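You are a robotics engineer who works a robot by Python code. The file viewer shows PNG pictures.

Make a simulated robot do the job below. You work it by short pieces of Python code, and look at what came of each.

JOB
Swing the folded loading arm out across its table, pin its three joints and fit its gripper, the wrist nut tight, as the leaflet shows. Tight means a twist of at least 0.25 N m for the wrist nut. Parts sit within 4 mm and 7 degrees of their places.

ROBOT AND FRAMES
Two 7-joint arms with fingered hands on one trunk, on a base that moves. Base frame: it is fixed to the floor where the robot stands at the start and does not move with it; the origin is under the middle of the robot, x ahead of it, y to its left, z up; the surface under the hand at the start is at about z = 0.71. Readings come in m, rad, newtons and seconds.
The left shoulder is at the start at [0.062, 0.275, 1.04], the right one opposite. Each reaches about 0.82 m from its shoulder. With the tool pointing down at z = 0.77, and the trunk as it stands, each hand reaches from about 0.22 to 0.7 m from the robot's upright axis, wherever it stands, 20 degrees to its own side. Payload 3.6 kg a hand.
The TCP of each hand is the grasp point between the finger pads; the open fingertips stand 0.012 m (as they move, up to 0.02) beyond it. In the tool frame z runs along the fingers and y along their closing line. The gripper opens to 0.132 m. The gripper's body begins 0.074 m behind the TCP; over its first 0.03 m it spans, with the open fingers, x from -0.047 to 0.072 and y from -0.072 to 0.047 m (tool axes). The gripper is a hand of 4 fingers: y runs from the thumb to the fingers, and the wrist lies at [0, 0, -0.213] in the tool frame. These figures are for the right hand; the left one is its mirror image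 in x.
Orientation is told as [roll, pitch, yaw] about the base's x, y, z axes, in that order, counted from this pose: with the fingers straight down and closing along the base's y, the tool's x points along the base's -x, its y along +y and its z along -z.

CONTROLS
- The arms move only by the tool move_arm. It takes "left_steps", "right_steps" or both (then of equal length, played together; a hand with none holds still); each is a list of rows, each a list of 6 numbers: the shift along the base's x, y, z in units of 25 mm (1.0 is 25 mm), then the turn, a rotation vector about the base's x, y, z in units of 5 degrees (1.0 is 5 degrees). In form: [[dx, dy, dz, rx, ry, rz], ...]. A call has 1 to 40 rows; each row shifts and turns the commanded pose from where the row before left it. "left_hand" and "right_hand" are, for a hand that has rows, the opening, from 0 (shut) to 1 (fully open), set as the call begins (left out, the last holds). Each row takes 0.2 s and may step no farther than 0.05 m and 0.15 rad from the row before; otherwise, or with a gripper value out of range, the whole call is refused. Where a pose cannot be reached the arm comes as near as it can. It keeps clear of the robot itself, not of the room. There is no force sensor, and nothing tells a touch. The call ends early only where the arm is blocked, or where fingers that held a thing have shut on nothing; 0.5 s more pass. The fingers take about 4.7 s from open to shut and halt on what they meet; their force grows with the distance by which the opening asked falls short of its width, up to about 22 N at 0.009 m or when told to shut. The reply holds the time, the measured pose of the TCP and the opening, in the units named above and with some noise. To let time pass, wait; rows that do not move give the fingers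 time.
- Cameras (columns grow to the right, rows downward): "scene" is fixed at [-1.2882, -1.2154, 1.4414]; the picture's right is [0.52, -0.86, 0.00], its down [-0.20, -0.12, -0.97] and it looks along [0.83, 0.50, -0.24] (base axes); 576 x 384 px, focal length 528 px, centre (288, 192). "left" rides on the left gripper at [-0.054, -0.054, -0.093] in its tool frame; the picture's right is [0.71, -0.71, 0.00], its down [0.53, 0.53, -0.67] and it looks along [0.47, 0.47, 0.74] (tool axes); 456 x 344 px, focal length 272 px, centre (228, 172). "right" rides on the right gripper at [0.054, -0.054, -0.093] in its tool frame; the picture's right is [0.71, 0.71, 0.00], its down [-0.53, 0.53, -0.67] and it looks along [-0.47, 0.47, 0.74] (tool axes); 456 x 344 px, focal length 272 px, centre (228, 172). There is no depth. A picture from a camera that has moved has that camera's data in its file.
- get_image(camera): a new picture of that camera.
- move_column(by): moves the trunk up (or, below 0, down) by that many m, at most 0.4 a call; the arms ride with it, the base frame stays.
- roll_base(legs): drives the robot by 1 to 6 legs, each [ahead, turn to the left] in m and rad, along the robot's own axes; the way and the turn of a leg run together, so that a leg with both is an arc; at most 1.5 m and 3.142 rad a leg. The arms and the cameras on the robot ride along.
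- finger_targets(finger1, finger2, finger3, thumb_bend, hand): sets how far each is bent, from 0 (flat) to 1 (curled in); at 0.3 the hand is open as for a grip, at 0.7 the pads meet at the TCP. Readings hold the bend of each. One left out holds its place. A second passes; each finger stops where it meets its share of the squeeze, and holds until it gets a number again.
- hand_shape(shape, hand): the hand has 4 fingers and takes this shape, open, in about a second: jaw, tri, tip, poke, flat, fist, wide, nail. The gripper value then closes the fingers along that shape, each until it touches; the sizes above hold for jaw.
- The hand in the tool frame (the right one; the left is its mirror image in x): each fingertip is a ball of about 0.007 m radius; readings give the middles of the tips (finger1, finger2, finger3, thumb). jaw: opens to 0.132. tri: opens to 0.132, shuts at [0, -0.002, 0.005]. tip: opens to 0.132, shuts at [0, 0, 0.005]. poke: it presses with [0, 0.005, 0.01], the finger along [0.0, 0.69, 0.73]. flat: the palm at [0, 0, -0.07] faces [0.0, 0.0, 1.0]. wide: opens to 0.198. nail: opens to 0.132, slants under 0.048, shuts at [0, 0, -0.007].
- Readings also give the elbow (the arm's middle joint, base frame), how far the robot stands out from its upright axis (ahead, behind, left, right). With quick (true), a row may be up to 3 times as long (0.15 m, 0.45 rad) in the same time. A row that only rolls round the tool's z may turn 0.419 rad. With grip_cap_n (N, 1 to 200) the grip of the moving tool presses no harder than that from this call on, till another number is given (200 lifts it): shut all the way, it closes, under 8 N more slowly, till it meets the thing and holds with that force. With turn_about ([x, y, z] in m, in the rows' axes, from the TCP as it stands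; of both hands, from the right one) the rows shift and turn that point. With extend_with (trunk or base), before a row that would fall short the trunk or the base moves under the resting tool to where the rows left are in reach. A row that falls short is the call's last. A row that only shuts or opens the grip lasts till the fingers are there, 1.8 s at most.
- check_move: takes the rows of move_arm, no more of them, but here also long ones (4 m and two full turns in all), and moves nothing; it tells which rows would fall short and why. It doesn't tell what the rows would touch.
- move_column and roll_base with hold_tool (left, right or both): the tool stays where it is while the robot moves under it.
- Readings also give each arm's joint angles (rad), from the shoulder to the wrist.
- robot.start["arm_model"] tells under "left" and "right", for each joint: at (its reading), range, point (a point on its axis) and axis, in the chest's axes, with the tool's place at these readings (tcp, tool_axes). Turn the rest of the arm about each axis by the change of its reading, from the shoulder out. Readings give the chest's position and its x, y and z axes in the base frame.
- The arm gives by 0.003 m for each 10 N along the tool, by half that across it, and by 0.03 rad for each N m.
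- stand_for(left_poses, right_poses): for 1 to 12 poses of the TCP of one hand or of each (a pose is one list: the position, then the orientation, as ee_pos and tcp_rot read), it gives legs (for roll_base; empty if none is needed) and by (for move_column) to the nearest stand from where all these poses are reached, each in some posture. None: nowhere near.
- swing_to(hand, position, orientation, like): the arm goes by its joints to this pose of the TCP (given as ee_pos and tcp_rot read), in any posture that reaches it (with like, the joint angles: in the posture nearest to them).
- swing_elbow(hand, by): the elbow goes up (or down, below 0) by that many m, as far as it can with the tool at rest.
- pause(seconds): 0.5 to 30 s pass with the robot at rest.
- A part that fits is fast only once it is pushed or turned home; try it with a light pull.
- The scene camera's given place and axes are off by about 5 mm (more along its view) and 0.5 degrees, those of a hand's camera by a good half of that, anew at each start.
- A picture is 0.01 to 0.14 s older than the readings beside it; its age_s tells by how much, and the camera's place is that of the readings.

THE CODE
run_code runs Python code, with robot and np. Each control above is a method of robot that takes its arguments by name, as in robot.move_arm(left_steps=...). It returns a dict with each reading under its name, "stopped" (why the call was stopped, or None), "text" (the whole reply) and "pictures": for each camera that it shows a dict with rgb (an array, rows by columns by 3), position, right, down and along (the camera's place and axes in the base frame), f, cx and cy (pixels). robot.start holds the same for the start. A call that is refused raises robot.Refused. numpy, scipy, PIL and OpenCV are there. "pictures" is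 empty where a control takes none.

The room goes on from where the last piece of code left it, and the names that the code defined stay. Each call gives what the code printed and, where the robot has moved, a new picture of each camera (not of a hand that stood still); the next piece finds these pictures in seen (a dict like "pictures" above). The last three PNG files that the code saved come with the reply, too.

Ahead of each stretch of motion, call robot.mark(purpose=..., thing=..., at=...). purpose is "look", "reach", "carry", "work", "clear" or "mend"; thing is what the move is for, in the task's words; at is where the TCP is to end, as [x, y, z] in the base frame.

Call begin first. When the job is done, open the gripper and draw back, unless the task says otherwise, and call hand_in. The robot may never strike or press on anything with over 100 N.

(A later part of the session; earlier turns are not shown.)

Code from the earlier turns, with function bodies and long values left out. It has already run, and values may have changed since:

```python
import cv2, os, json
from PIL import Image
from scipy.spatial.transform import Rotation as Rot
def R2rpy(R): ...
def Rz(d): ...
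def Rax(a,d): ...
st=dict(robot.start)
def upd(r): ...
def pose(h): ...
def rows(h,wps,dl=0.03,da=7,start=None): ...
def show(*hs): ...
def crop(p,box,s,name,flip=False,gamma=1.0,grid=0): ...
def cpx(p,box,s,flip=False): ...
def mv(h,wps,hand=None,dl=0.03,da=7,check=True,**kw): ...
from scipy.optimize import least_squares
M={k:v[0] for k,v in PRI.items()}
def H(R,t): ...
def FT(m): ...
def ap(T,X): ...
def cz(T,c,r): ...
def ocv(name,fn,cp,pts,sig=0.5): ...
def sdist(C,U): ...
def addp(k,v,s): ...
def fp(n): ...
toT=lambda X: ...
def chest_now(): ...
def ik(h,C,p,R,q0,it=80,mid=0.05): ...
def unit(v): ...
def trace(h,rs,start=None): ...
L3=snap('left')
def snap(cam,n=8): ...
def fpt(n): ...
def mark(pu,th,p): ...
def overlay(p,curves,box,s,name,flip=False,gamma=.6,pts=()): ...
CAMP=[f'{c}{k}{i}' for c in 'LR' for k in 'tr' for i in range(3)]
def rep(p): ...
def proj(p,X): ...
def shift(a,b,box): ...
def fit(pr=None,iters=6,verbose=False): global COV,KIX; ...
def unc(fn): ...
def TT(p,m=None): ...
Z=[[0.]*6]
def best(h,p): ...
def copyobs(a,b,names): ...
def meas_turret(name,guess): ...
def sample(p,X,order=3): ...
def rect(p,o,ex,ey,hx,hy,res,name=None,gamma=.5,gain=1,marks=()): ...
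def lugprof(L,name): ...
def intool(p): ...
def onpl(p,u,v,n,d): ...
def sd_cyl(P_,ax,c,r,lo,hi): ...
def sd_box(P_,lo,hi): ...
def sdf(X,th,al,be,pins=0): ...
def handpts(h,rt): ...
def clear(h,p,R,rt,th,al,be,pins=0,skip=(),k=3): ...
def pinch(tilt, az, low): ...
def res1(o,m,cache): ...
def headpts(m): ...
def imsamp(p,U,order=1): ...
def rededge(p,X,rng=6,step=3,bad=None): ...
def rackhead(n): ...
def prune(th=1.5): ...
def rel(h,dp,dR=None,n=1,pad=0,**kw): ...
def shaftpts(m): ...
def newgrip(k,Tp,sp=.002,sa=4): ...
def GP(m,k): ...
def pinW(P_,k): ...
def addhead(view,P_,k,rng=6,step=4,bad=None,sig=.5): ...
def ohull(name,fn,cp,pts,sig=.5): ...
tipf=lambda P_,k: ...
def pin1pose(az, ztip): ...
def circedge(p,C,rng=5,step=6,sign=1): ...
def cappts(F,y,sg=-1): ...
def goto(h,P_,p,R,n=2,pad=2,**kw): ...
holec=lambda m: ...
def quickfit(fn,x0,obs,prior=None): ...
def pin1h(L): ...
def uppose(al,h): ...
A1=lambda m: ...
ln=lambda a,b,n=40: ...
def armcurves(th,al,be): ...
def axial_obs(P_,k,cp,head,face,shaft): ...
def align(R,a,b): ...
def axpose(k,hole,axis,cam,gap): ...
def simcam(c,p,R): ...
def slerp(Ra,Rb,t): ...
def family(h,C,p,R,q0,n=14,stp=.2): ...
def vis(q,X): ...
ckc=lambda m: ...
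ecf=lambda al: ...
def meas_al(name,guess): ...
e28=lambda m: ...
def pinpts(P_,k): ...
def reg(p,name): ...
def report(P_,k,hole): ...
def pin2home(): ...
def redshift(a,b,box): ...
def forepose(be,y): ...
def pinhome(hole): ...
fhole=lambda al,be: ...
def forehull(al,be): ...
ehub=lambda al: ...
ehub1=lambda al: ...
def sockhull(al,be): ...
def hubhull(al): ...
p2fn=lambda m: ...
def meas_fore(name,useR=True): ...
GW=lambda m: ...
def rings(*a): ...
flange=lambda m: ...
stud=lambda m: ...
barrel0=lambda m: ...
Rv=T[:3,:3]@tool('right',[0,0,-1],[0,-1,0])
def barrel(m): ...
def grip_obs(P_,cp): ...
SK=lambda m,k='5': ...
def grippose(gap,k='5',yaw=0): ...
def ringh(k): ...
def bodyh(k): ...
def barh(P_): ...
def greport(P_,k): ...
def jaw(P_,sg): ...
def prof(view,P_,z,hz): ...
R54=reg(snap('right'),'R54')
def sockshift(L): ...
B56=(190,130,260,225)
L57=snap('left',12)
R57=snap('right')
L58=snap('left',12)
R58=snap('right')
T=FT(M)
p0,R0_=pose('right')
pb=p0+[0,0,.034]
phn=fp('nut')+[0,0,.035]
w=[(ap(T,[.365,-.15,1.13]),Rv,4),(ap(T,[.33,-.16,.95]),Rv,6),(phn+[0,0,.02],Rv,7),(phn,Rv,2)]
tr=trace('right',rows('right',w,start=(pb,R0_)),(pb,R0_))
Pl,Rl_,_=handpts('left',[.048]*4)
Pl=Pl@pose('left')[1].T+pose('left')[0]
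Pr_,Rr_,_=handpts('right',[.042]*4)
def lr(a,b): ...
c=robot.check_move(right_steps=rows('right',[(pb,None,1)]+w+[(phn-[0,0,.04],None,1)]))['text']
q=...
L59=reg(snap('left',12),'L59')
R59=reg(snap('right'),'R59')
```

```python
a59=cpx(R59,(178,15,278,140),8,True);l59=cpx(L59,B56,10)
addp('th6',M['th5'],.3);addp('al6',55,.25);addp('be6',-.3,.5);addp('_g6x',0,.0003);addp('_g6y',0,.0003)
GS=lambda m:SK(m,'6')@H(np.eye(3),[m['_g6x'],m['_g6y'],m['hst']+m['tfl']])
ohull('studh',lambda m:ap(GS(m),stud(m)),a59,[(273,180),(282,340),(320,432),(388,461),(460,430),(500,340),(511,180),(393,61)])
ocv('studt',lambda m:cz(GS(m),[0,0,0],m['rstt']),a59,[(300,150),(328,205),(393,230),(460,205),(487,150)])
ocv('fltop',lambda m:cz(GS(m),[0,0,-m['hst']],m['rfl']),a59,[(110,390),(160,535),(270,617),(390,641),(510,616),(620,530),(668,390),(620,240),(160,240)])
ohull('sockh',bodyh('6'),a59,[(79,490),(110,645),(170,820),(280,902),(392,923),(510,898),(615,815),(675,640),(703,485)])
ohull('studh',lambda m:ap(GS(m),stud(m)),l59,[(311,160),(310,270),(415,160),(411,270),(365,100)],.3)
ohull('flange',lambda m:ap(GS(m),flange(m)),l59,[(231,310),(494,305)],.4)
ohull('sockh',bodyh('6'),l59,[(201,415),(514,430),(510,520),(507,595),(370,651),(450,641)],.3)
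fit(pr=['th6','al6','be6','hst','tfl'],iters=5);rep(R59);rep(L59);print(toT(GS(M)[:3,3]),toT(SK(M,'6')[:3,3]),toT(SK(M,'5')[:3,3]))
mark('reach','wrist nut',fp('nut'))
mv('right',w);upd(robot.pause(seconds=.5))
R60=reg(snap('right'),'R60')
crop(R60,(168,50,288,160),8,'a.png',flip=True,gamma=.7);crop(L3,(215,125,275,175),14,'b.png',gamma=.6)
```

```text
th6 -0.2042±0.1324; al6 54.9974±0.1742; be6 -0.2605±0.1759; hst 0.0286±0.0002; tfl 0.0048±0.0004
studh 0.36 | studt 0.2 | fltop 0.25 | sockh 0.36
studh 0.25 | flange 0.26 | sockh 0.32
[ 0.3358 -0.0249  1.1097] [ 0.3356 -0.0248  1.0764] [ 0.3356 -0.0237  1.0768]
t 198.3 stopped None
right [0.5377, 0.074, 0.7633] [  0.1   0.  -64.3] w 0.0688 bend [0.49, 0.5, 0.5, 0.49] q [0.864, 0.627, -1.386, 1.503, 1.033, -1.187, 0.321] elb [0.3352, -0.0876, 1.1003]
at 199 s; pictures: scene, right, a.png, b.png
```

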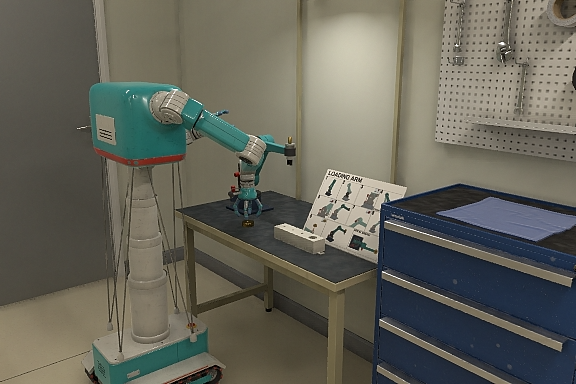

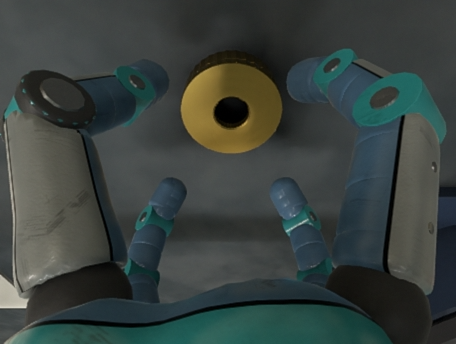

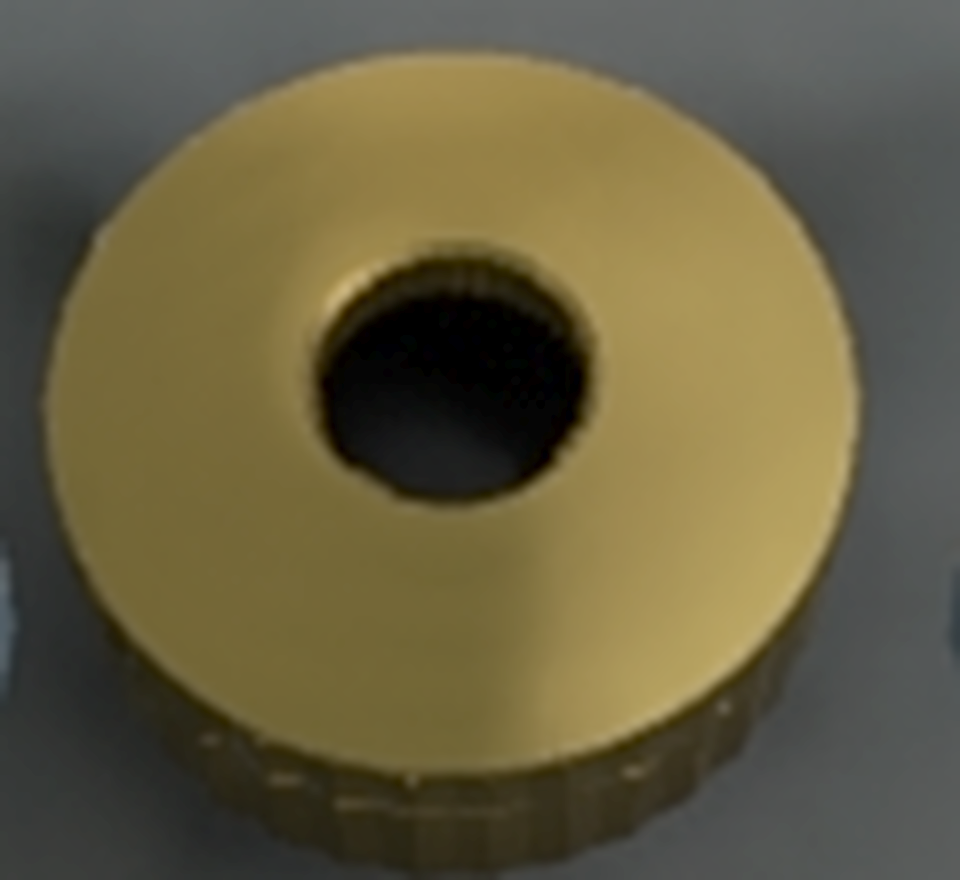

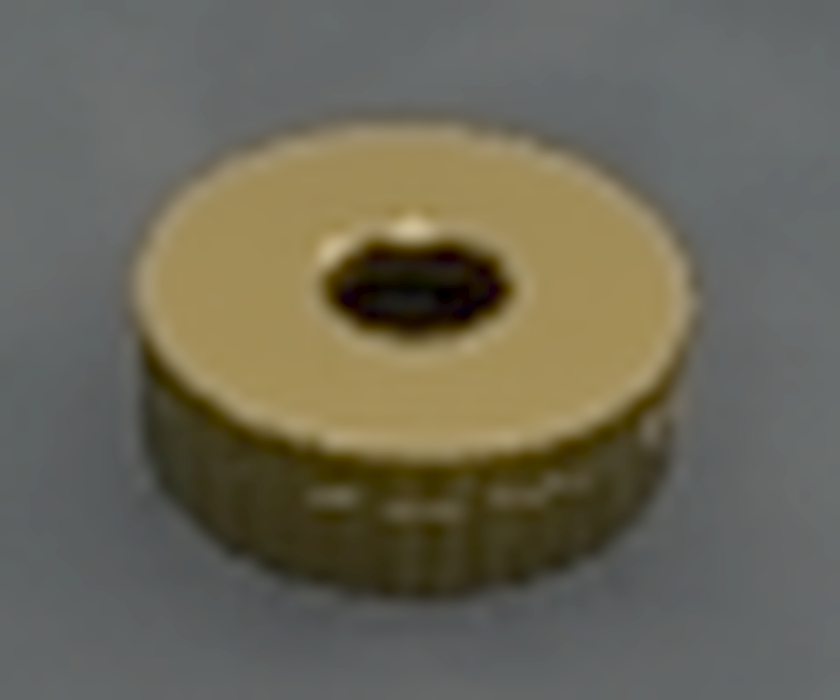

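```python
a60=cpx(R60,(168,50,288,160),8,True);l3n=cpx(L3,(215,125,275,175),14)
addp('rn',.027,.002);addp('rnt',.026,.002);addp('tn',.016,.002);addp('rni',.009,.001)
NW=lambda m:H(np.eye(3),fpt('nut')(m));nutp=lambda m:rings((m['rnt'],0),(m['rn'],-.001),(m['rn'],-m['tn']+.001),(m['rnt'],-m['tn']))
ocv('nutt',lambda m:cz(NW(m),[0,0,0],m['rnt']),a60,[(45,410),(100,240),(250,100),(455,49),(660,102),(805,240),(861,405),(815,585),(650,735),(455,776),(250,730),(95,585)])
ocv('nuti',lambda m:cz(NW(m),[0,0,0],m['rni']),a60,[(308,378),(455,245),(601,378),(455,508),(350,470),(560,470)],.8)
ohull('nuth',lambda m:ap(NW(m),nutp(m)),a60,[(455,878),(300,845),(640,830),(750,745)],.8)
ocv('nutt',lambda m:cz(NW(m),[0,0,0],m['rnt']),l3n,[(133,288),(415,119),(697,295),(420,462),(230,163),(600,165),(230,415),(610,415)],.4)
ohull('nuth',lambda m:ap(NW(m),nutp(m)),l3n,[(415,600),(250,560),(580,555),(140,400)],.4)
fit(pr=['rn','rnt','tn','rni','ztab'],iters=5);rep(R60);print(toT(fp('nut')),unc(lambda m:ap(np.linalg.inv(TT(R60,m)),fpt('nut')(m))))
Tr=TT(R60);pg=fp('nut')-[0,0,.0015]-Rv@[-.0003,.0006,0];print(pg)
upd(robot.move_arm(right_steps=rows('right',[(pg+[0,0,.022],Rv,2),(pg,Rv,5)],start=(Tr[:3,3],Tr[:3,:3]))+Z));show('right')
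R61=reg(snap('right'),'R61');print(TT(R61)[:3,3])
overlay(R61,[ap(NW(M),nutp(M))[::2]],(128,70,328,220),5,'a.png',flip=True,gamma=.7)
```

```text
rn 0.0270±0.0020; rnt 0.0270±0.0002; tn 0.0168±0.0005; rni 0.0099±0.0002; ztab 0.7101±0.0005
nutt 0.34 | nuti 0.16 | nuth 0.22
[ 0.2055 -0.1561  0.7273] (array([0.0012, 0.0019, 0.0345]), array([0.0004, 0.0004, 0.0008]))
[0.5379 0.0743 0.7258]
t 200.8 stopped None
right [0.5391, 0.0754, 0.7253] [ -0.5  -0.1 -64.3] w 0.0688 bend [0.49, 0.5, 0.5, 0.49] q [0.827, 0.555, -1.403, 1.365, 1.012, -1.127, 0.271] elb [0.3304, -0.0741, 1.0838]
[0.5377 0.0738 0.7247]
at 201 s; pictures: scene, right, a.png
```

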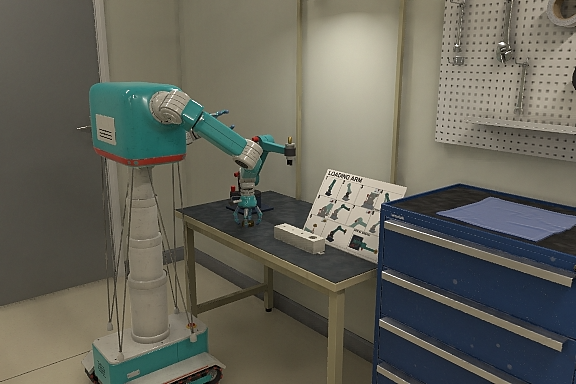

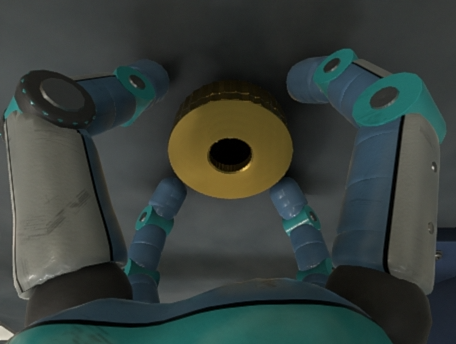

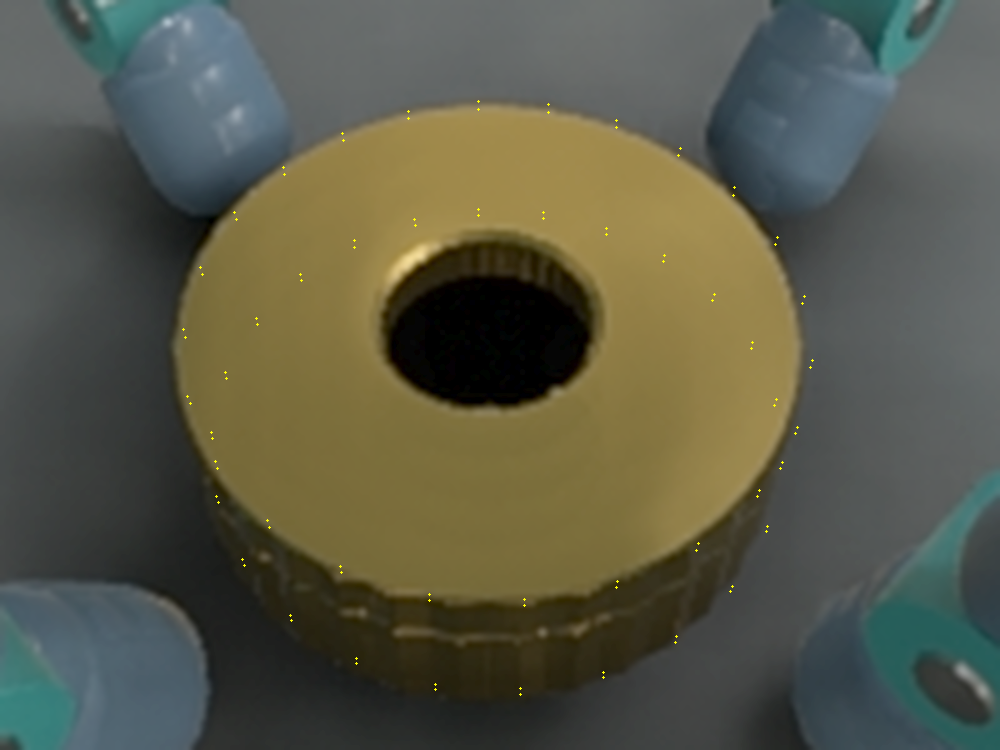

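```python
a61=cpx(R61,(128,70,328,220),5,True)
ocv('nutt',lambda m:cz(NW(m),[0,0,0],m['rnt']),a61,[(174,345),(225,225),(340,135),(488,102),(640,135),(750,220),(802,350),(750,500),(640,577),(490,604),(340,575),(225,495)])
upd(robot.move_arm(right_steps=Z,right_hand=0.));show('right');print(st['right_fingertips'])
assert .04<st['right_gripper_width']<.058
T=FT(M);p0,R0_=pose('right');S6=GS(M);Rn=align(Rz(150)@Rv,[0,0,1],S6[:3,2]);phv=S6[:3,3]+S6[:3,2]*(.008+M['tn']-.0025)
w=[(p0+[0,0,.03],R0_,3),(ap(T,[.33,-.16,.95]),Rz(55)@Rv,8),(ap(T,[.365,-.14,1.135]),Rz(112)@Rv,8),(phv+[0,0,.012],Rn,6),(phv,Rn,2)]
tr=trace('right',rows('right',w));print(min(clear('right',a,b,[.034]*4,0,55,0,pins=2,k=1,skip=('stud','table'))[0] for a,b in tr),min(lr(a,b) for a,b in tr))
print(robot.check_move(right_steps=rows('right',w+[(phv-[0,0,.02],Rz(-a)@Rn,1) for a in(100,200,310)]))['text'])
mark('carry','wrist nut',phv)
mv('right',w);upd(robot.pause(seconds=.5));print(st['right_fingertips'])
R62=reg(snap('right'),'R62');L62=reg(snap('left',12),'L62')
crop(R62,(128,10,328,220),5,'a.png',flip=True,gamma=.7);B62=(185,105,270,225);crop(L62,B62,9,'b.png',gamma=.7)
```

```text
t 202.3 stopped None
right [0.5391, 0.0753, 0.7249] [ -0.5  -0.1 -64.3] w 0.049 bend [0.56, 0.56, 0.56, 0.55] q [0.827, 0.555, -1.403, 1.363, 1.012, -1.127, 0.269] elb [0.3304, -0.0741, 1.0838]
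[[0.0295, -0.0002, 0.0051], [0.0001, 0.0307, 0.0054], [-0.0297, 0.0003, 0.0038], [0.0002, -0.0291, 0.0034]]
(41.7, 'sock', 'f1d') 0.098
every row is in reach
right fingertips at the last pose, as now bent (base frame): [[0.64, -0.113, 1.108], [0.597, -0.114, 1.108], [0.597, -0.071, 1.109], [0.639, -0.072, 1.109]]
t 208.3 stopped None
right [0.6187, -0.0928, 1.1336] [ 0.5 -0.2 85.3] w 0.0491 bend [0.56, 0.56, 0.57, 0.55] q [1.468, 1.016, -1.182, 1.339, 1.669, -1.689, -2.772] elb [0.3338, -0.1461, 1.3128]
[[0.0295, -0.0002, 0.0051], [0.0005, 0.0304, 0.005], [-0.0297, 0.0003, 0.0038], [0.0002, -0.0291, 0.0034]]
at 209 s; pictures: scene, right, a.png, b.png
```

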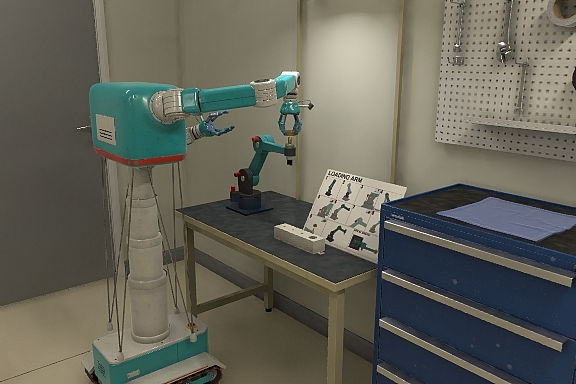

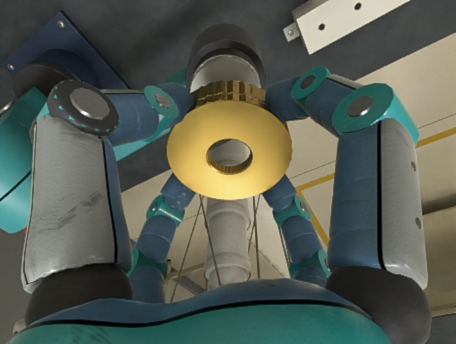

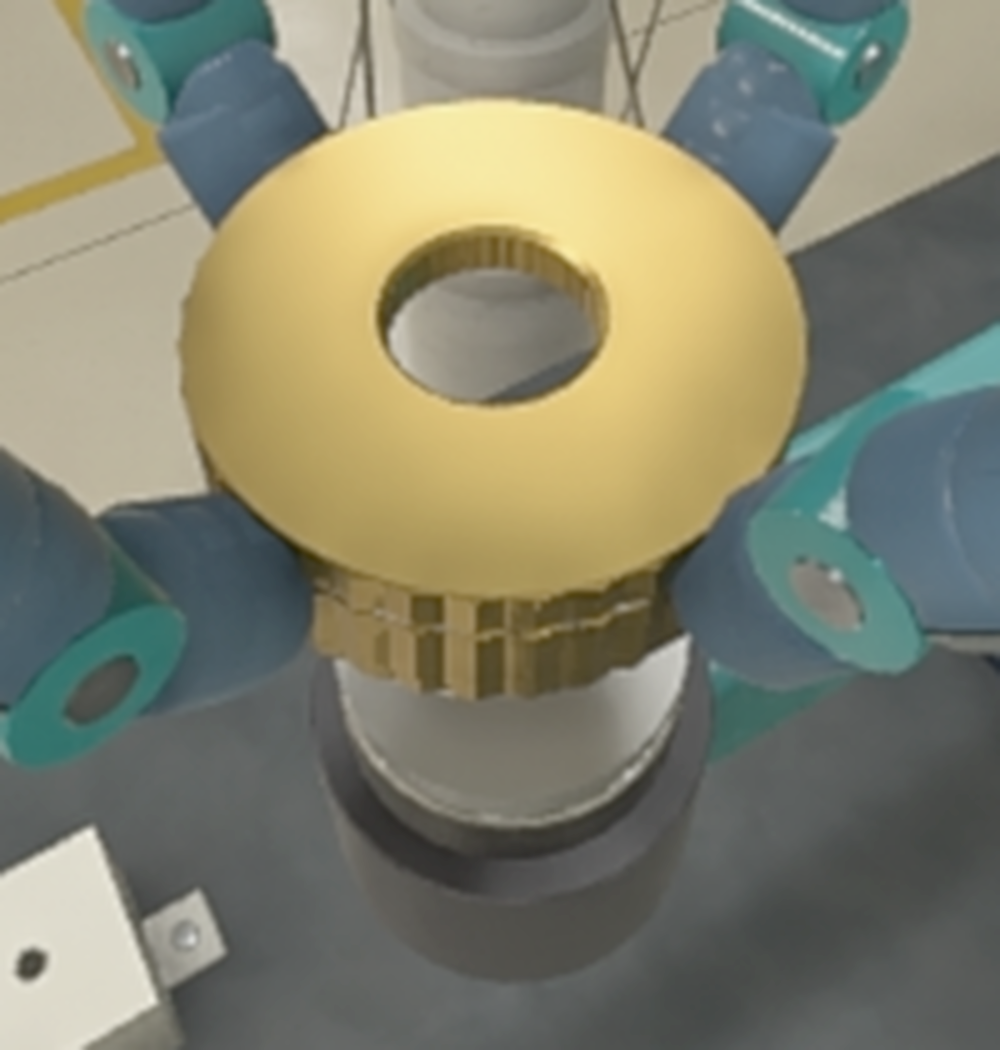

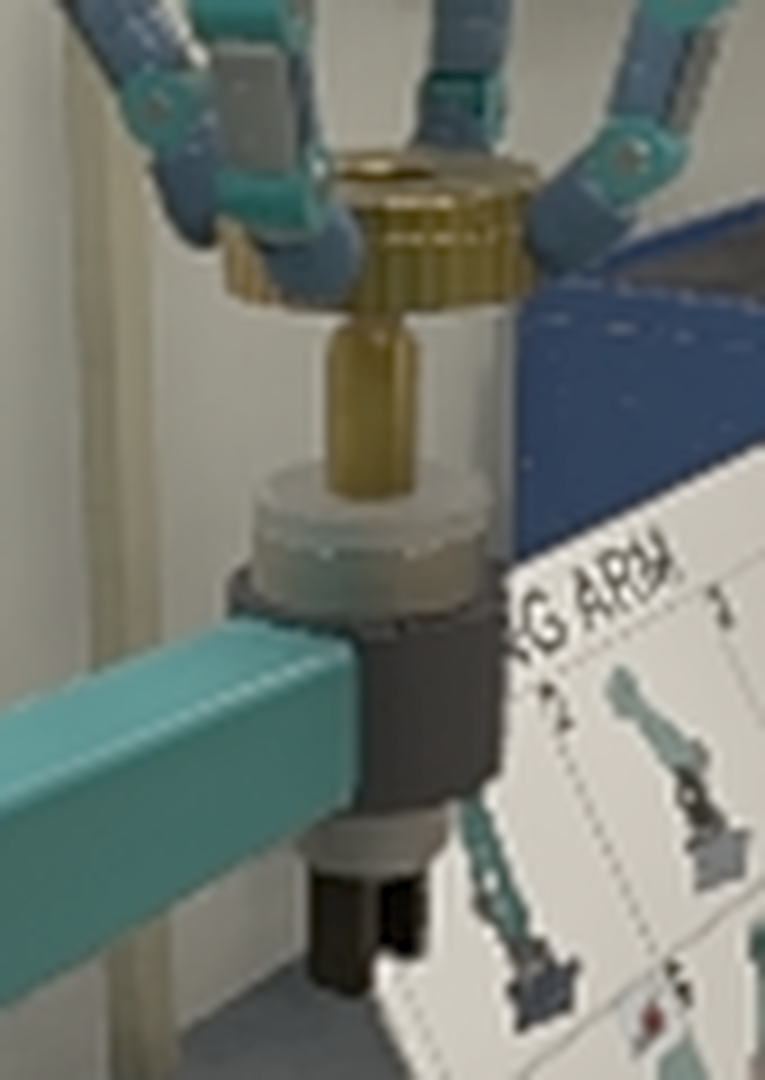

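```python
a62=cpx(R62,(128,10,328,220),5,True);l62=cpx(L62,B62,9)
newgrip('g5',np.linalg.inv(TT(R61))@H(FT(M)[:3,:3],fp('nut')),sp=.001,sa=1.5)
NH=lambda P_,k='g5':pinW(P_,k)
ocv('nutt',lambda m:cz(NH(R62)(m),[0,0,0],m['rnt']),a62,[(180,350),(222,228),(345,130),(492,98),(640,128),(765,228),(807,345),(755,497),(640,576),(495,602),(340,570),(230,492)])
ocv('nuti',lambda m:cz(NH(R62)(m),[0,0,0],m['rni']),a62,[(376,316),(493,224),(612,316),(493,407)],.8)
ohull('nuth',lambda m:ap(NH(R62)(m),nutp(m)),a62,[(495,699),(420,690),(580,687)],.8)
ohull('sockh',bodyh('6'),a62,[(308,720),(325,800),(370,910),(440,968),(513,984),(590,965),(655,905),(698,800),(713,715)])
ocv('sockb',lambda m:cz(SK(m,'6'),[0,0,m['hb']-m['hk']],m['rb']),a62,[(512,903),(400,868),(625,868)],.6)
ohull('nuth',lambda m:ap(NH(R62)(m),nutp(m)),l62,[(221,265),(545,185),(537,280),(380,318),(450,314),(500,306),(255,305),(400,148),(510,160)],.3)
ohull('studh',lambda m:ap(GS(m),stud(m)),l62,[(325,370),(325,460),(420,370),(416,460)],.3)
ohull('flange',lambda m:ap(GS(m),flange(m)),l62,[(253,505),(490,500)],.4)
ohull('sockh',bodyh('6'),l62,[(226,600),(508,610),(504,700),(501,760),(380,811),(450,802)],.3)
fit(pr=['th6','al6','be6','rn','rnt','tn']+CAMP,iters=6);rep(R62);rep(L62)
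def nreport(P_,k='g5',s='6'):
    f=lambda m:np.linalg.inv(SK(m,s))@pinW(P_,k)(m)
    print('nut bottom over rim',unc(lambda m:ap(f(m),[0,0,-m['tn']])),'tilt',unc(lambda m:np.degrees(f(m)[:2,2])),'in hand',GP(M,k)[:3,3],np.degrees(-GP(M,k)[:3,2]))
nreport(R62);print(M['_g6x'],M['_g6y'])
```

```text
th6 -0.1829±0.1137; al6 55.0605±0.1576; be6 -0.3174±0.1570; rn 0.0267±0.0003; rnt 0.0269±0.0001; tn 0.0172±0.0003; Lt0 0.0003±0.0006; Lt1 0.0011±0.0006; Lt2 -0.0026±0.0005; Lr0 0.0966±0.0687; Lr1 0.2682±0.0651; Lr2 -0.2287±0.0528; Rt0 0.0005±0.0003; Rt1 0.0038±0.0003; Rt2 0.0009±0.0003; Rr0 -0.0161±0.0473; Rr1 0.0312±0.0551; Rr2 0.0136±0.0506
nutt 0.4 | nuti 0.6 | nuth 0.07 | sockh 0.31 | sockb 0.31
nuth 0.34 | studh 0.25 | flange 0.24 | sockh 0.24
nut bottom over rim (array([-0.    , -0.003 ,  0.0418]), array([0.0003, 0.0003, 0.0005])) tilt (array([-0.4847,  1.0843]), array([0.4571, 0.4242])) in hand [ 0.0006  0.0008 -0.003 ] [ 0.1616  0.698  57.2913]
0.00010075730957300919 -0.00026122566639420476
at 209 s; pictures: none, as the robot has not moved
```

```python
def nutpose(P_,h,k='g5',s='6',tf=1.,yaw=0):
    N=pinW(P_,k)(M);S_=SK(M,s);ax=unit(N[:3,2]+tf*(S_[:3,2]-N[:3,2]));Rn=Rax(S_[:3,2],yaw)@align(N[:3,:3],N[:3,2],ax)
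    Tg=H(Rn,S_[:3,3]+S_[:3,2]*h+ax*M['tn'])@np.linalg.inv(GP(M,k));return Tg[:3,3],Tg[:3,:3]
Tr=TT(R62);pa,Ra=nutpose(R62,.035,tf=.7);pb,Rb=nutpose(R62,.0075,tf=.7)
mark('carry','wrist nut',pb)
upd(robot.move_arm(right_steps=rows('right',[(pa,Ra,2),(pb,Rb,6)],start=(Tr[:3,3],Tr[:3,:3]))+Z*2));show('right')
R63=reg(snap('right'),'R63');L63=reg(snap('left',12),'L63');print(sockshift(L62),sockshift(L63))
crop(R63,(128,10,328,220),5,'a.png',flip=True,gamma=.7);crop(L63,B62,9,'b.png',gamma=.7)
```

```text
t 211.3 stopped None
right [0.6226, -0.0928, 1.0973] [-0.4 -0.5 85.5] w 0.0491 bend [0.56, 0.56, 0.57, 0.55] q [1.405, 1.005, -1.187, 1.354, 1.63, -1.62, -2.775] elb [0.3339, -0.1478, 1.2944]
[0.3087 1.3105] [0.5237 1.0889]
at 211 s; pictures: scene, right, a.png, b.png
```

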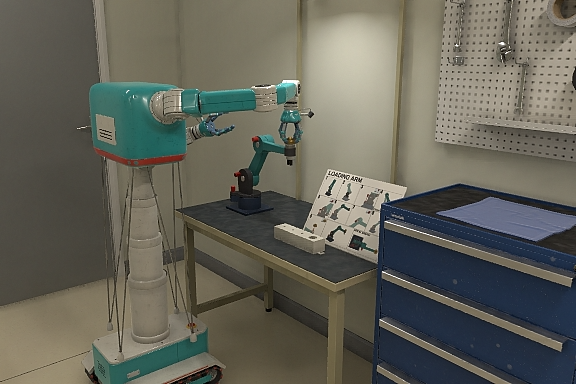

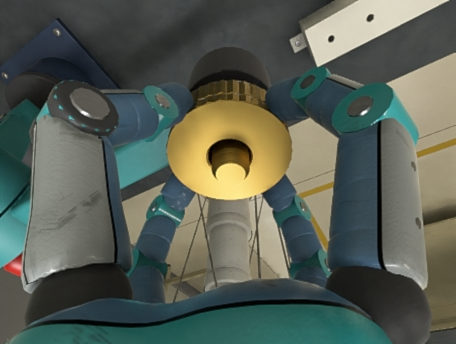

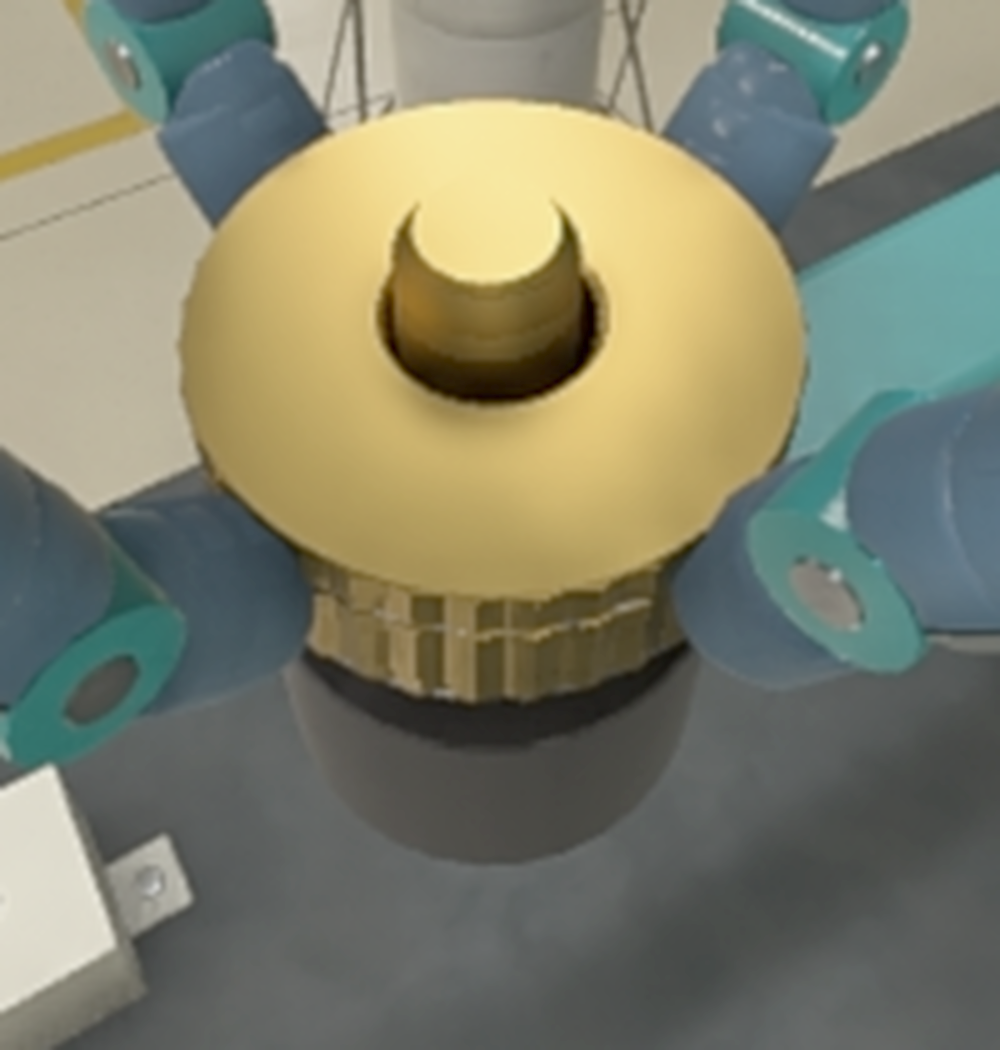

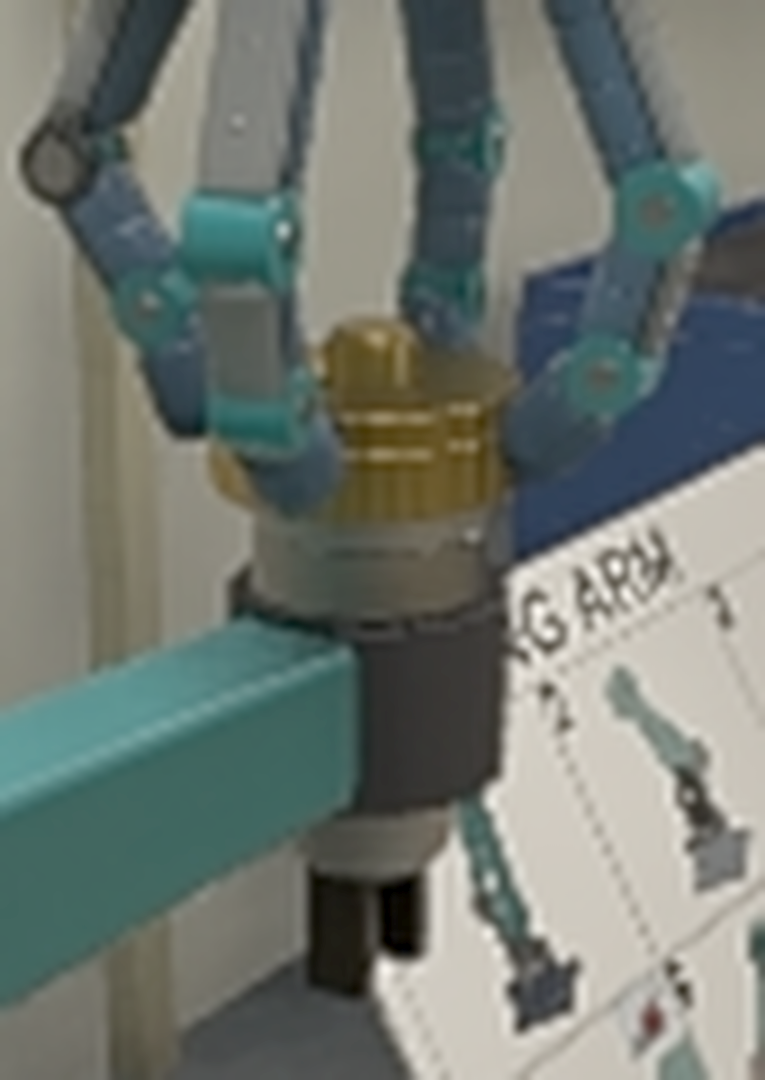

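```python
a63=cpx(R63,(128,10,328,220),5,True);l63=cpx(L63,B62,9)
print('nut in hand',shift(R62,R63,(190,84,268,120)))
ocv('nutt',lambda m:cz(NH(R63)(m),[0,0,0],m['rnt']),a63,[(180,350),(222,228),(345,130),(492,98),(640,128),(765,228),(807,345),(755,497),(640,576),(495,602),(340,570),(230,492)])
ocv('studt',lambda m:cz(GS(m),[0,0,0],m['rstt']),a63,[(412,228),(430,264),(487,285),(544,264),(562,228)])
ohull('studh',lambda m:ap(GS(m),stud(m)),a63,[(390,262),(582,255)])
ohull('sockh',bodyh('6'),a63,[(295,700),(340,790),(410,847),(495,865),(580,845),(650,785),(692,700)])
ohull('nuth',lambda m:ap(NH(R63)(m),nutp(m)),l63,[(208,465),(519,385),(380,524),(450,518),(230,500),(480,355)],.3)
ohull('studh',lambda m:ap(GS(m),stud(m)),l63,[(325,365),(372,317)],.3)
ohull('sockh',bodyh('6'),l63,[(226,600),(508,610),(504,700),(501,760),(380,811),(450,802)],.3)
fit(pr=['th6','al6','be6','tn'],iters=5);rep(R63);rep(L63);nreport(R63)
```

```text
nut in hand [-0.3152  0.1982]
th6 -0.0957±0.1078; al6 54.9788±0.1502; be6 -0.4848±0.1403; tn 0.0173±0.0003
nutt 0.36 | studt 0.15 | studh 0.5 | sockh 0.46
nuth 0.21 | studh 0.1 | sockh 0.18
nut bottom over rim (array([0.0003, 0.0008, 0.0068]), array([0.0002, 0.0002, 0.0004])) tilt (array([-0.0985,  0.5556]), array([0.3602, 0.3217])) in hand [ 0.0005  0.0006 -0.0032] [-0.0257  0.8782 57.289 ]
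at 211 s; pictures: none, as the robot has not moved
```

```python
mark('work','wrist nut',nutpose(R63,-.007)[0])
Tr=TT(R63);pa,Ra=nutpose(R63,.006,tf=.6);pb,Rb=nutpose(R63,-.001,tf=.6)
upd(robot.move_arm(right_steps=rows('right',[(pa,Ra,1),(pb,Rb,5)],start=(Tr[:3,3],Tr[:3,:3]))+Z*2));show('right')
HIST=[]
def nutlook(tag):
    R_=snap('right',6);L_=snap('left',10);HIST.append((tag,R_,L_))
    far=shift(L63,L_,(262,150,296,186));lk=shift(L63,L_,(178,172,242,198))
    Tt=TT(R_);print(tag,'tcp',toT(best('right',R_)[0]),'yaw',round(np.degrees(R2rpy(Tt[:3,:3]))[2],1),'socket px',lk-far,'far',far,'nut in hand',shift(R63,R_,(166,140,294,204)),st['right_fingertips'])
    a=cv2.resize(R_['rgb'][35:215,148:308],None,fx=5,fy=5,interpolation=cv2.INTER_LANCZOS4)[::-1,::-1];b=cv2.resize(L_['rgb'][130:220,191:261],None,fx=10,fy=10,interpolation=cv2.INTER_LANCZOS4)
    Image.fromarray((255*(np.hstack([a,b])/255.)**.7).astype(np.uint8)).save(f'n{tag}.png');return R_,L_
R64,L64=nutlook('64')
```

```text
t 213.4 stopped None
right [0.6209, -0.0936, 1.0905] [-1.1 -0.4 85.5] w 0.0491 bend [0.56, 0.56, 0.56, 0.55] q [1.386, 1.014, -1.185, 1.379, 1.618, -1.595, -2.765] elb [0.3329, -0.1508, 1.2923]
64 tcp [ 0.337  -0.0234  1.09  ] yaw 85.5 socket px [-0.274  -0.1088] far [-0.0107  0.1091] nut in hand [-0.3183  0.8529] [[0.0295, -0.0002, 0.0051], [-0.001, 0.0317, 0.0046], [-0.0297, 0.0003, 0.0038], [0.0002, -0.0291, 0.0034]]
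at 213 s; pictures: scene, right, n64.png
```

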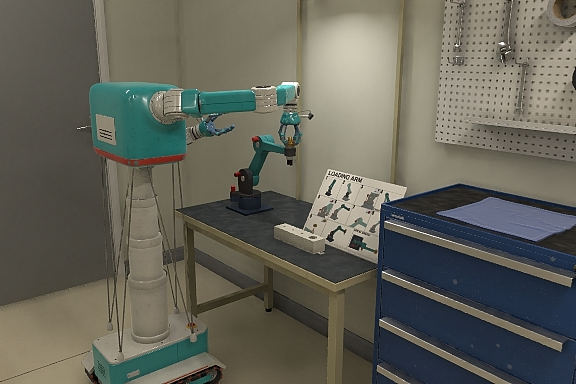

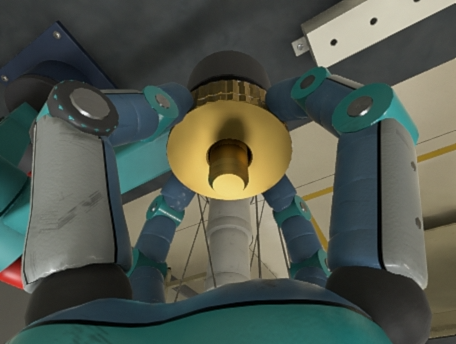

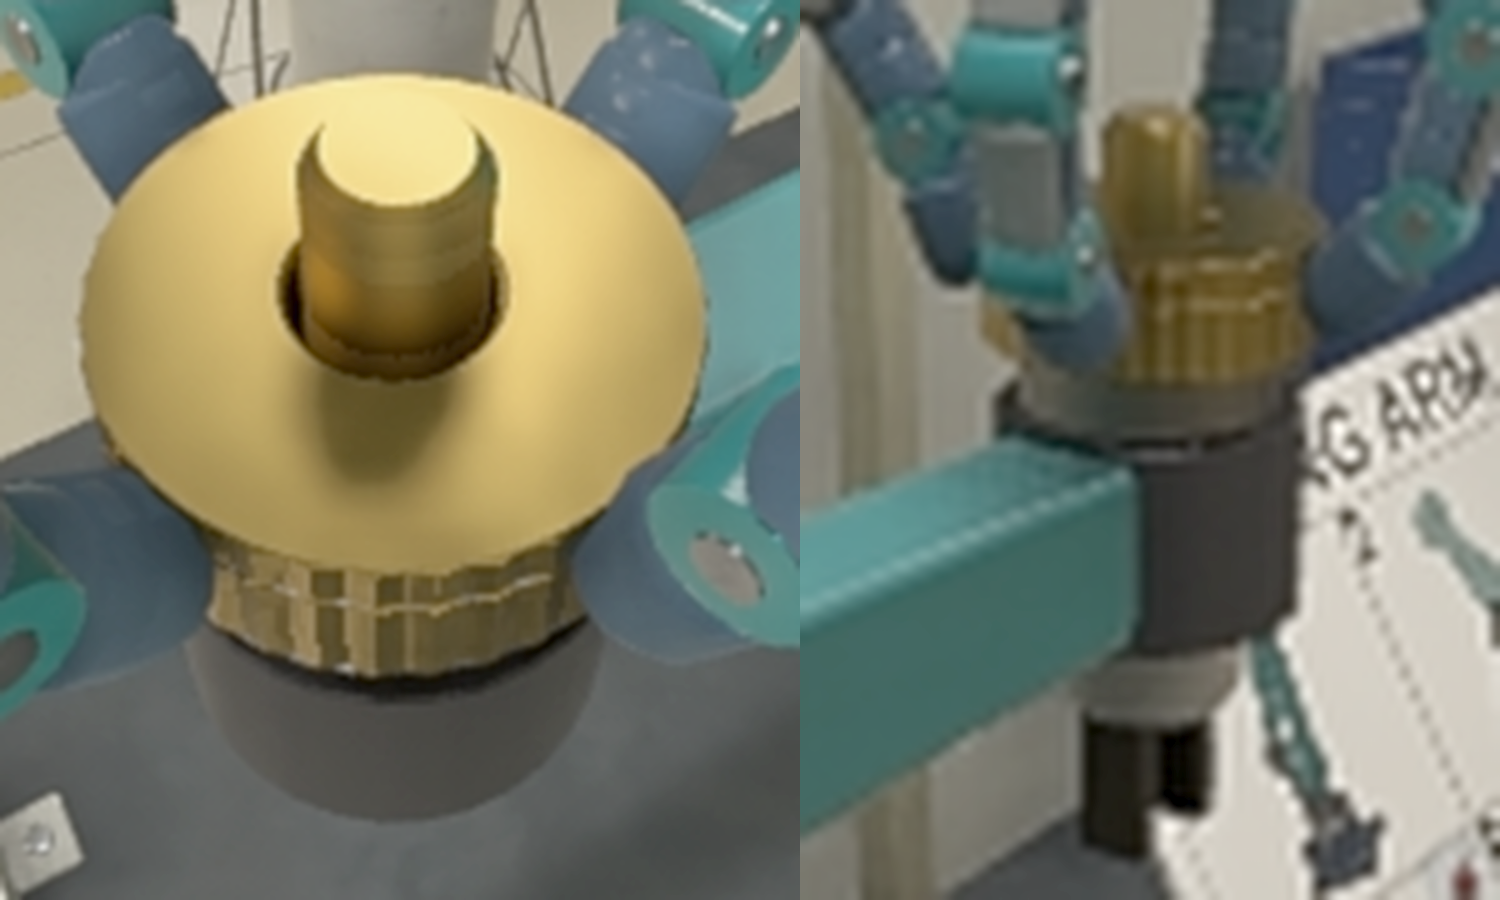

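```python
def nuth(R_,studp,nutp_):
    q=intool(R_);cp=cpx(R_,(148,35,308,215),5,True);Us=np.array([cp(*a)[1:] for a in studp]);Un=np.array([cp(*a)[1:] for a in nutp_]);G0=GP(M,'g5')
    def f(x):
        N=G0@H(Rot.from_rotvec([x[3],x[4],0]).as_matrix(),x[:3])
        return np.r_[sdist(proj(q,cz(N,[0,0,0],M['rnt'])),Un)/.5,sdist(proj(q,cz(N,x[5:8],M['rstt'])),Us)/.5,x[3:5]/.015,x[5:7]/.0003]
    r_=least_squares(f,[0,0,0,0,0,0,0,.016],x_scale=1e-3);x=r_.x;N=G0@H(Rot.from_rotvec([x[3],x[4],0]).as_matrix(),x[:3])
    print('stud above nut %.2f mm; nut bottom over rim %.2f mm'%(x[7]*1e3,(M['hst']+M['tfl']-x[7]-M['tn'])*1e3),'nut in hand',N[:3,3]);return N
N64=nuth(R64,[(320,145),(340,186),(398,208),(456,186),(477,148)],[(79,322),(392,72),(708,320),(395,574),(130,468),(660,178),(130,190)])
def screw(R_,N,ang,dz,step=8.,pad=2,**kw):
    p0,R0_=best('right',R_);c=p0+R0_@N[:3,3];ax=SK(M,'6')[:3,2];n=int(np.ceil(abs(ang)/step))
    w=[(c+Rax(ax,-ang*t)@(p0-c)-ax*dz*t,Rax(ax,-ang*t)@R0_,1) for t in np.linspace(0,1,n+1)[1:]]
    r_=upd(robot.move_arm(right_steps=rows('right',w,start=(p0,R0_))+Z*pad,**kw));show('right');return r_
screw(R64,N64,90,.001)
R65,L65=nutlook('65')
```

```text
stud above nut 17.02 mm; nut bottom over rim -0.57 mm nut in hand [ 0.0005  0.0006 -0.0037]
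t 216.7 stopped None
right [0.6208, -0.0942, 1.0884] [-0.1  0.1 -4.6] w 0.049 bend [0.56, 0.56, 0.57, 0.55] q [1.407, 1.007, -1.225, 1.36, 1.635, -1.595, -1.199] elb [0.3345, -0.1487, 1.2954]
65 tcp [ 0.3365 -0.0235  1.0879] yaw -4.6 socket px [-0.2384  0.0314] far [0.0089 0.1473] nut in hand [-1.2506 -2.8939] [[0.0295, -0.0002, 0.0051], [0.0003, 0.0307, 0.004], [-0.0297, 0.0003, 0.0038], [0.0002, -0.0291, 0.0034]]
at 217 s; pictures: scene, right, n65.png
```

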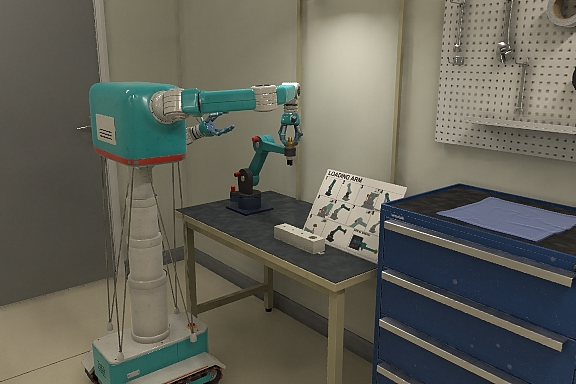

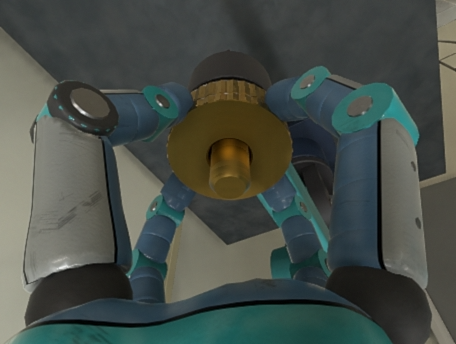

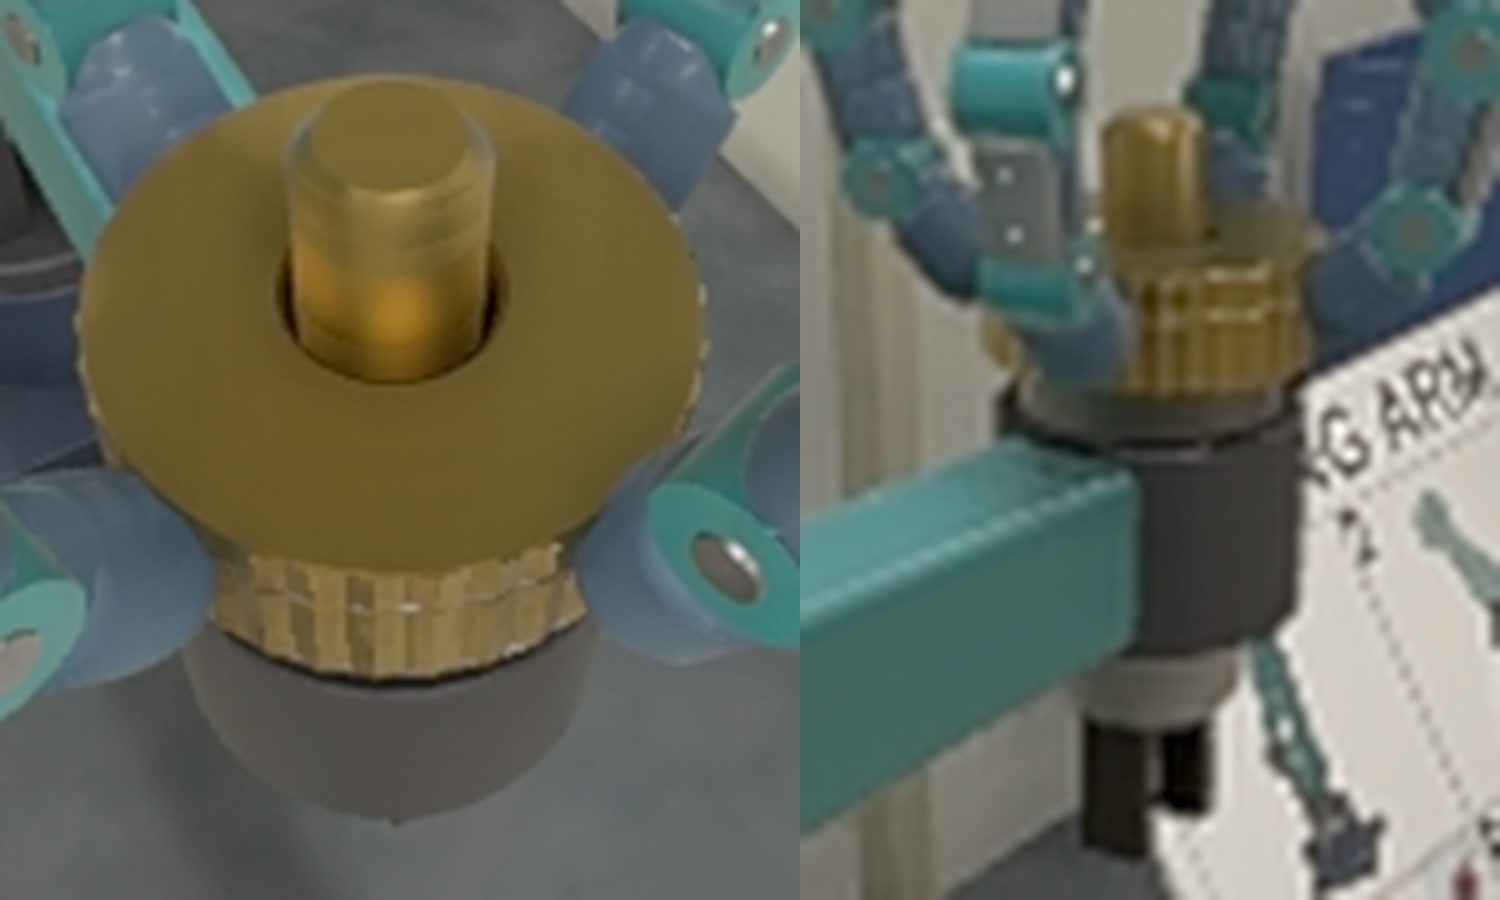

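```python
N65=nuth(R65,[(312,135),(332,176),(391,197),(450,176),(470,135)],[(79,322),(392,74),(705,320),(395,575),(130,468),(660,182),(130,192)])
screw(R65,N65,90,.0015)
R66,L66=nutlook('66')
```

```text
stud above nut 18.45 mm; nut bottom over rim -2.01 mm nut in hand [ 0.0004  0.0009 -0.0032]
t 220.8 stopped None
right [0.6202, -0.0931, 1.0883] [ -0.7   0.8 -94.6] w 0.0491 bend [0.56, 0.56, 0.57, 0.55] q [1.426, 1.012, -1.258, 1.351, 1.672, -1.583, 0.363] elb [0.3374, -0.1462, 1.2995]
66 tcp [ 0.3365 -0.0236  1.0876] yaw -94.7 socket px [-0.0252  0.1748] far [0.0954 0.0902] nut in hand [4.3949 1.8434] [[0.0295, -0.0002, 0.0051], [0.0003, 0.0298, 0.0039], [-0.0297, 0.0003, 0.0038], [0.0002, -0.0291, 0.0034]]
at 221 s; pictures: scene, right, n66.png
```

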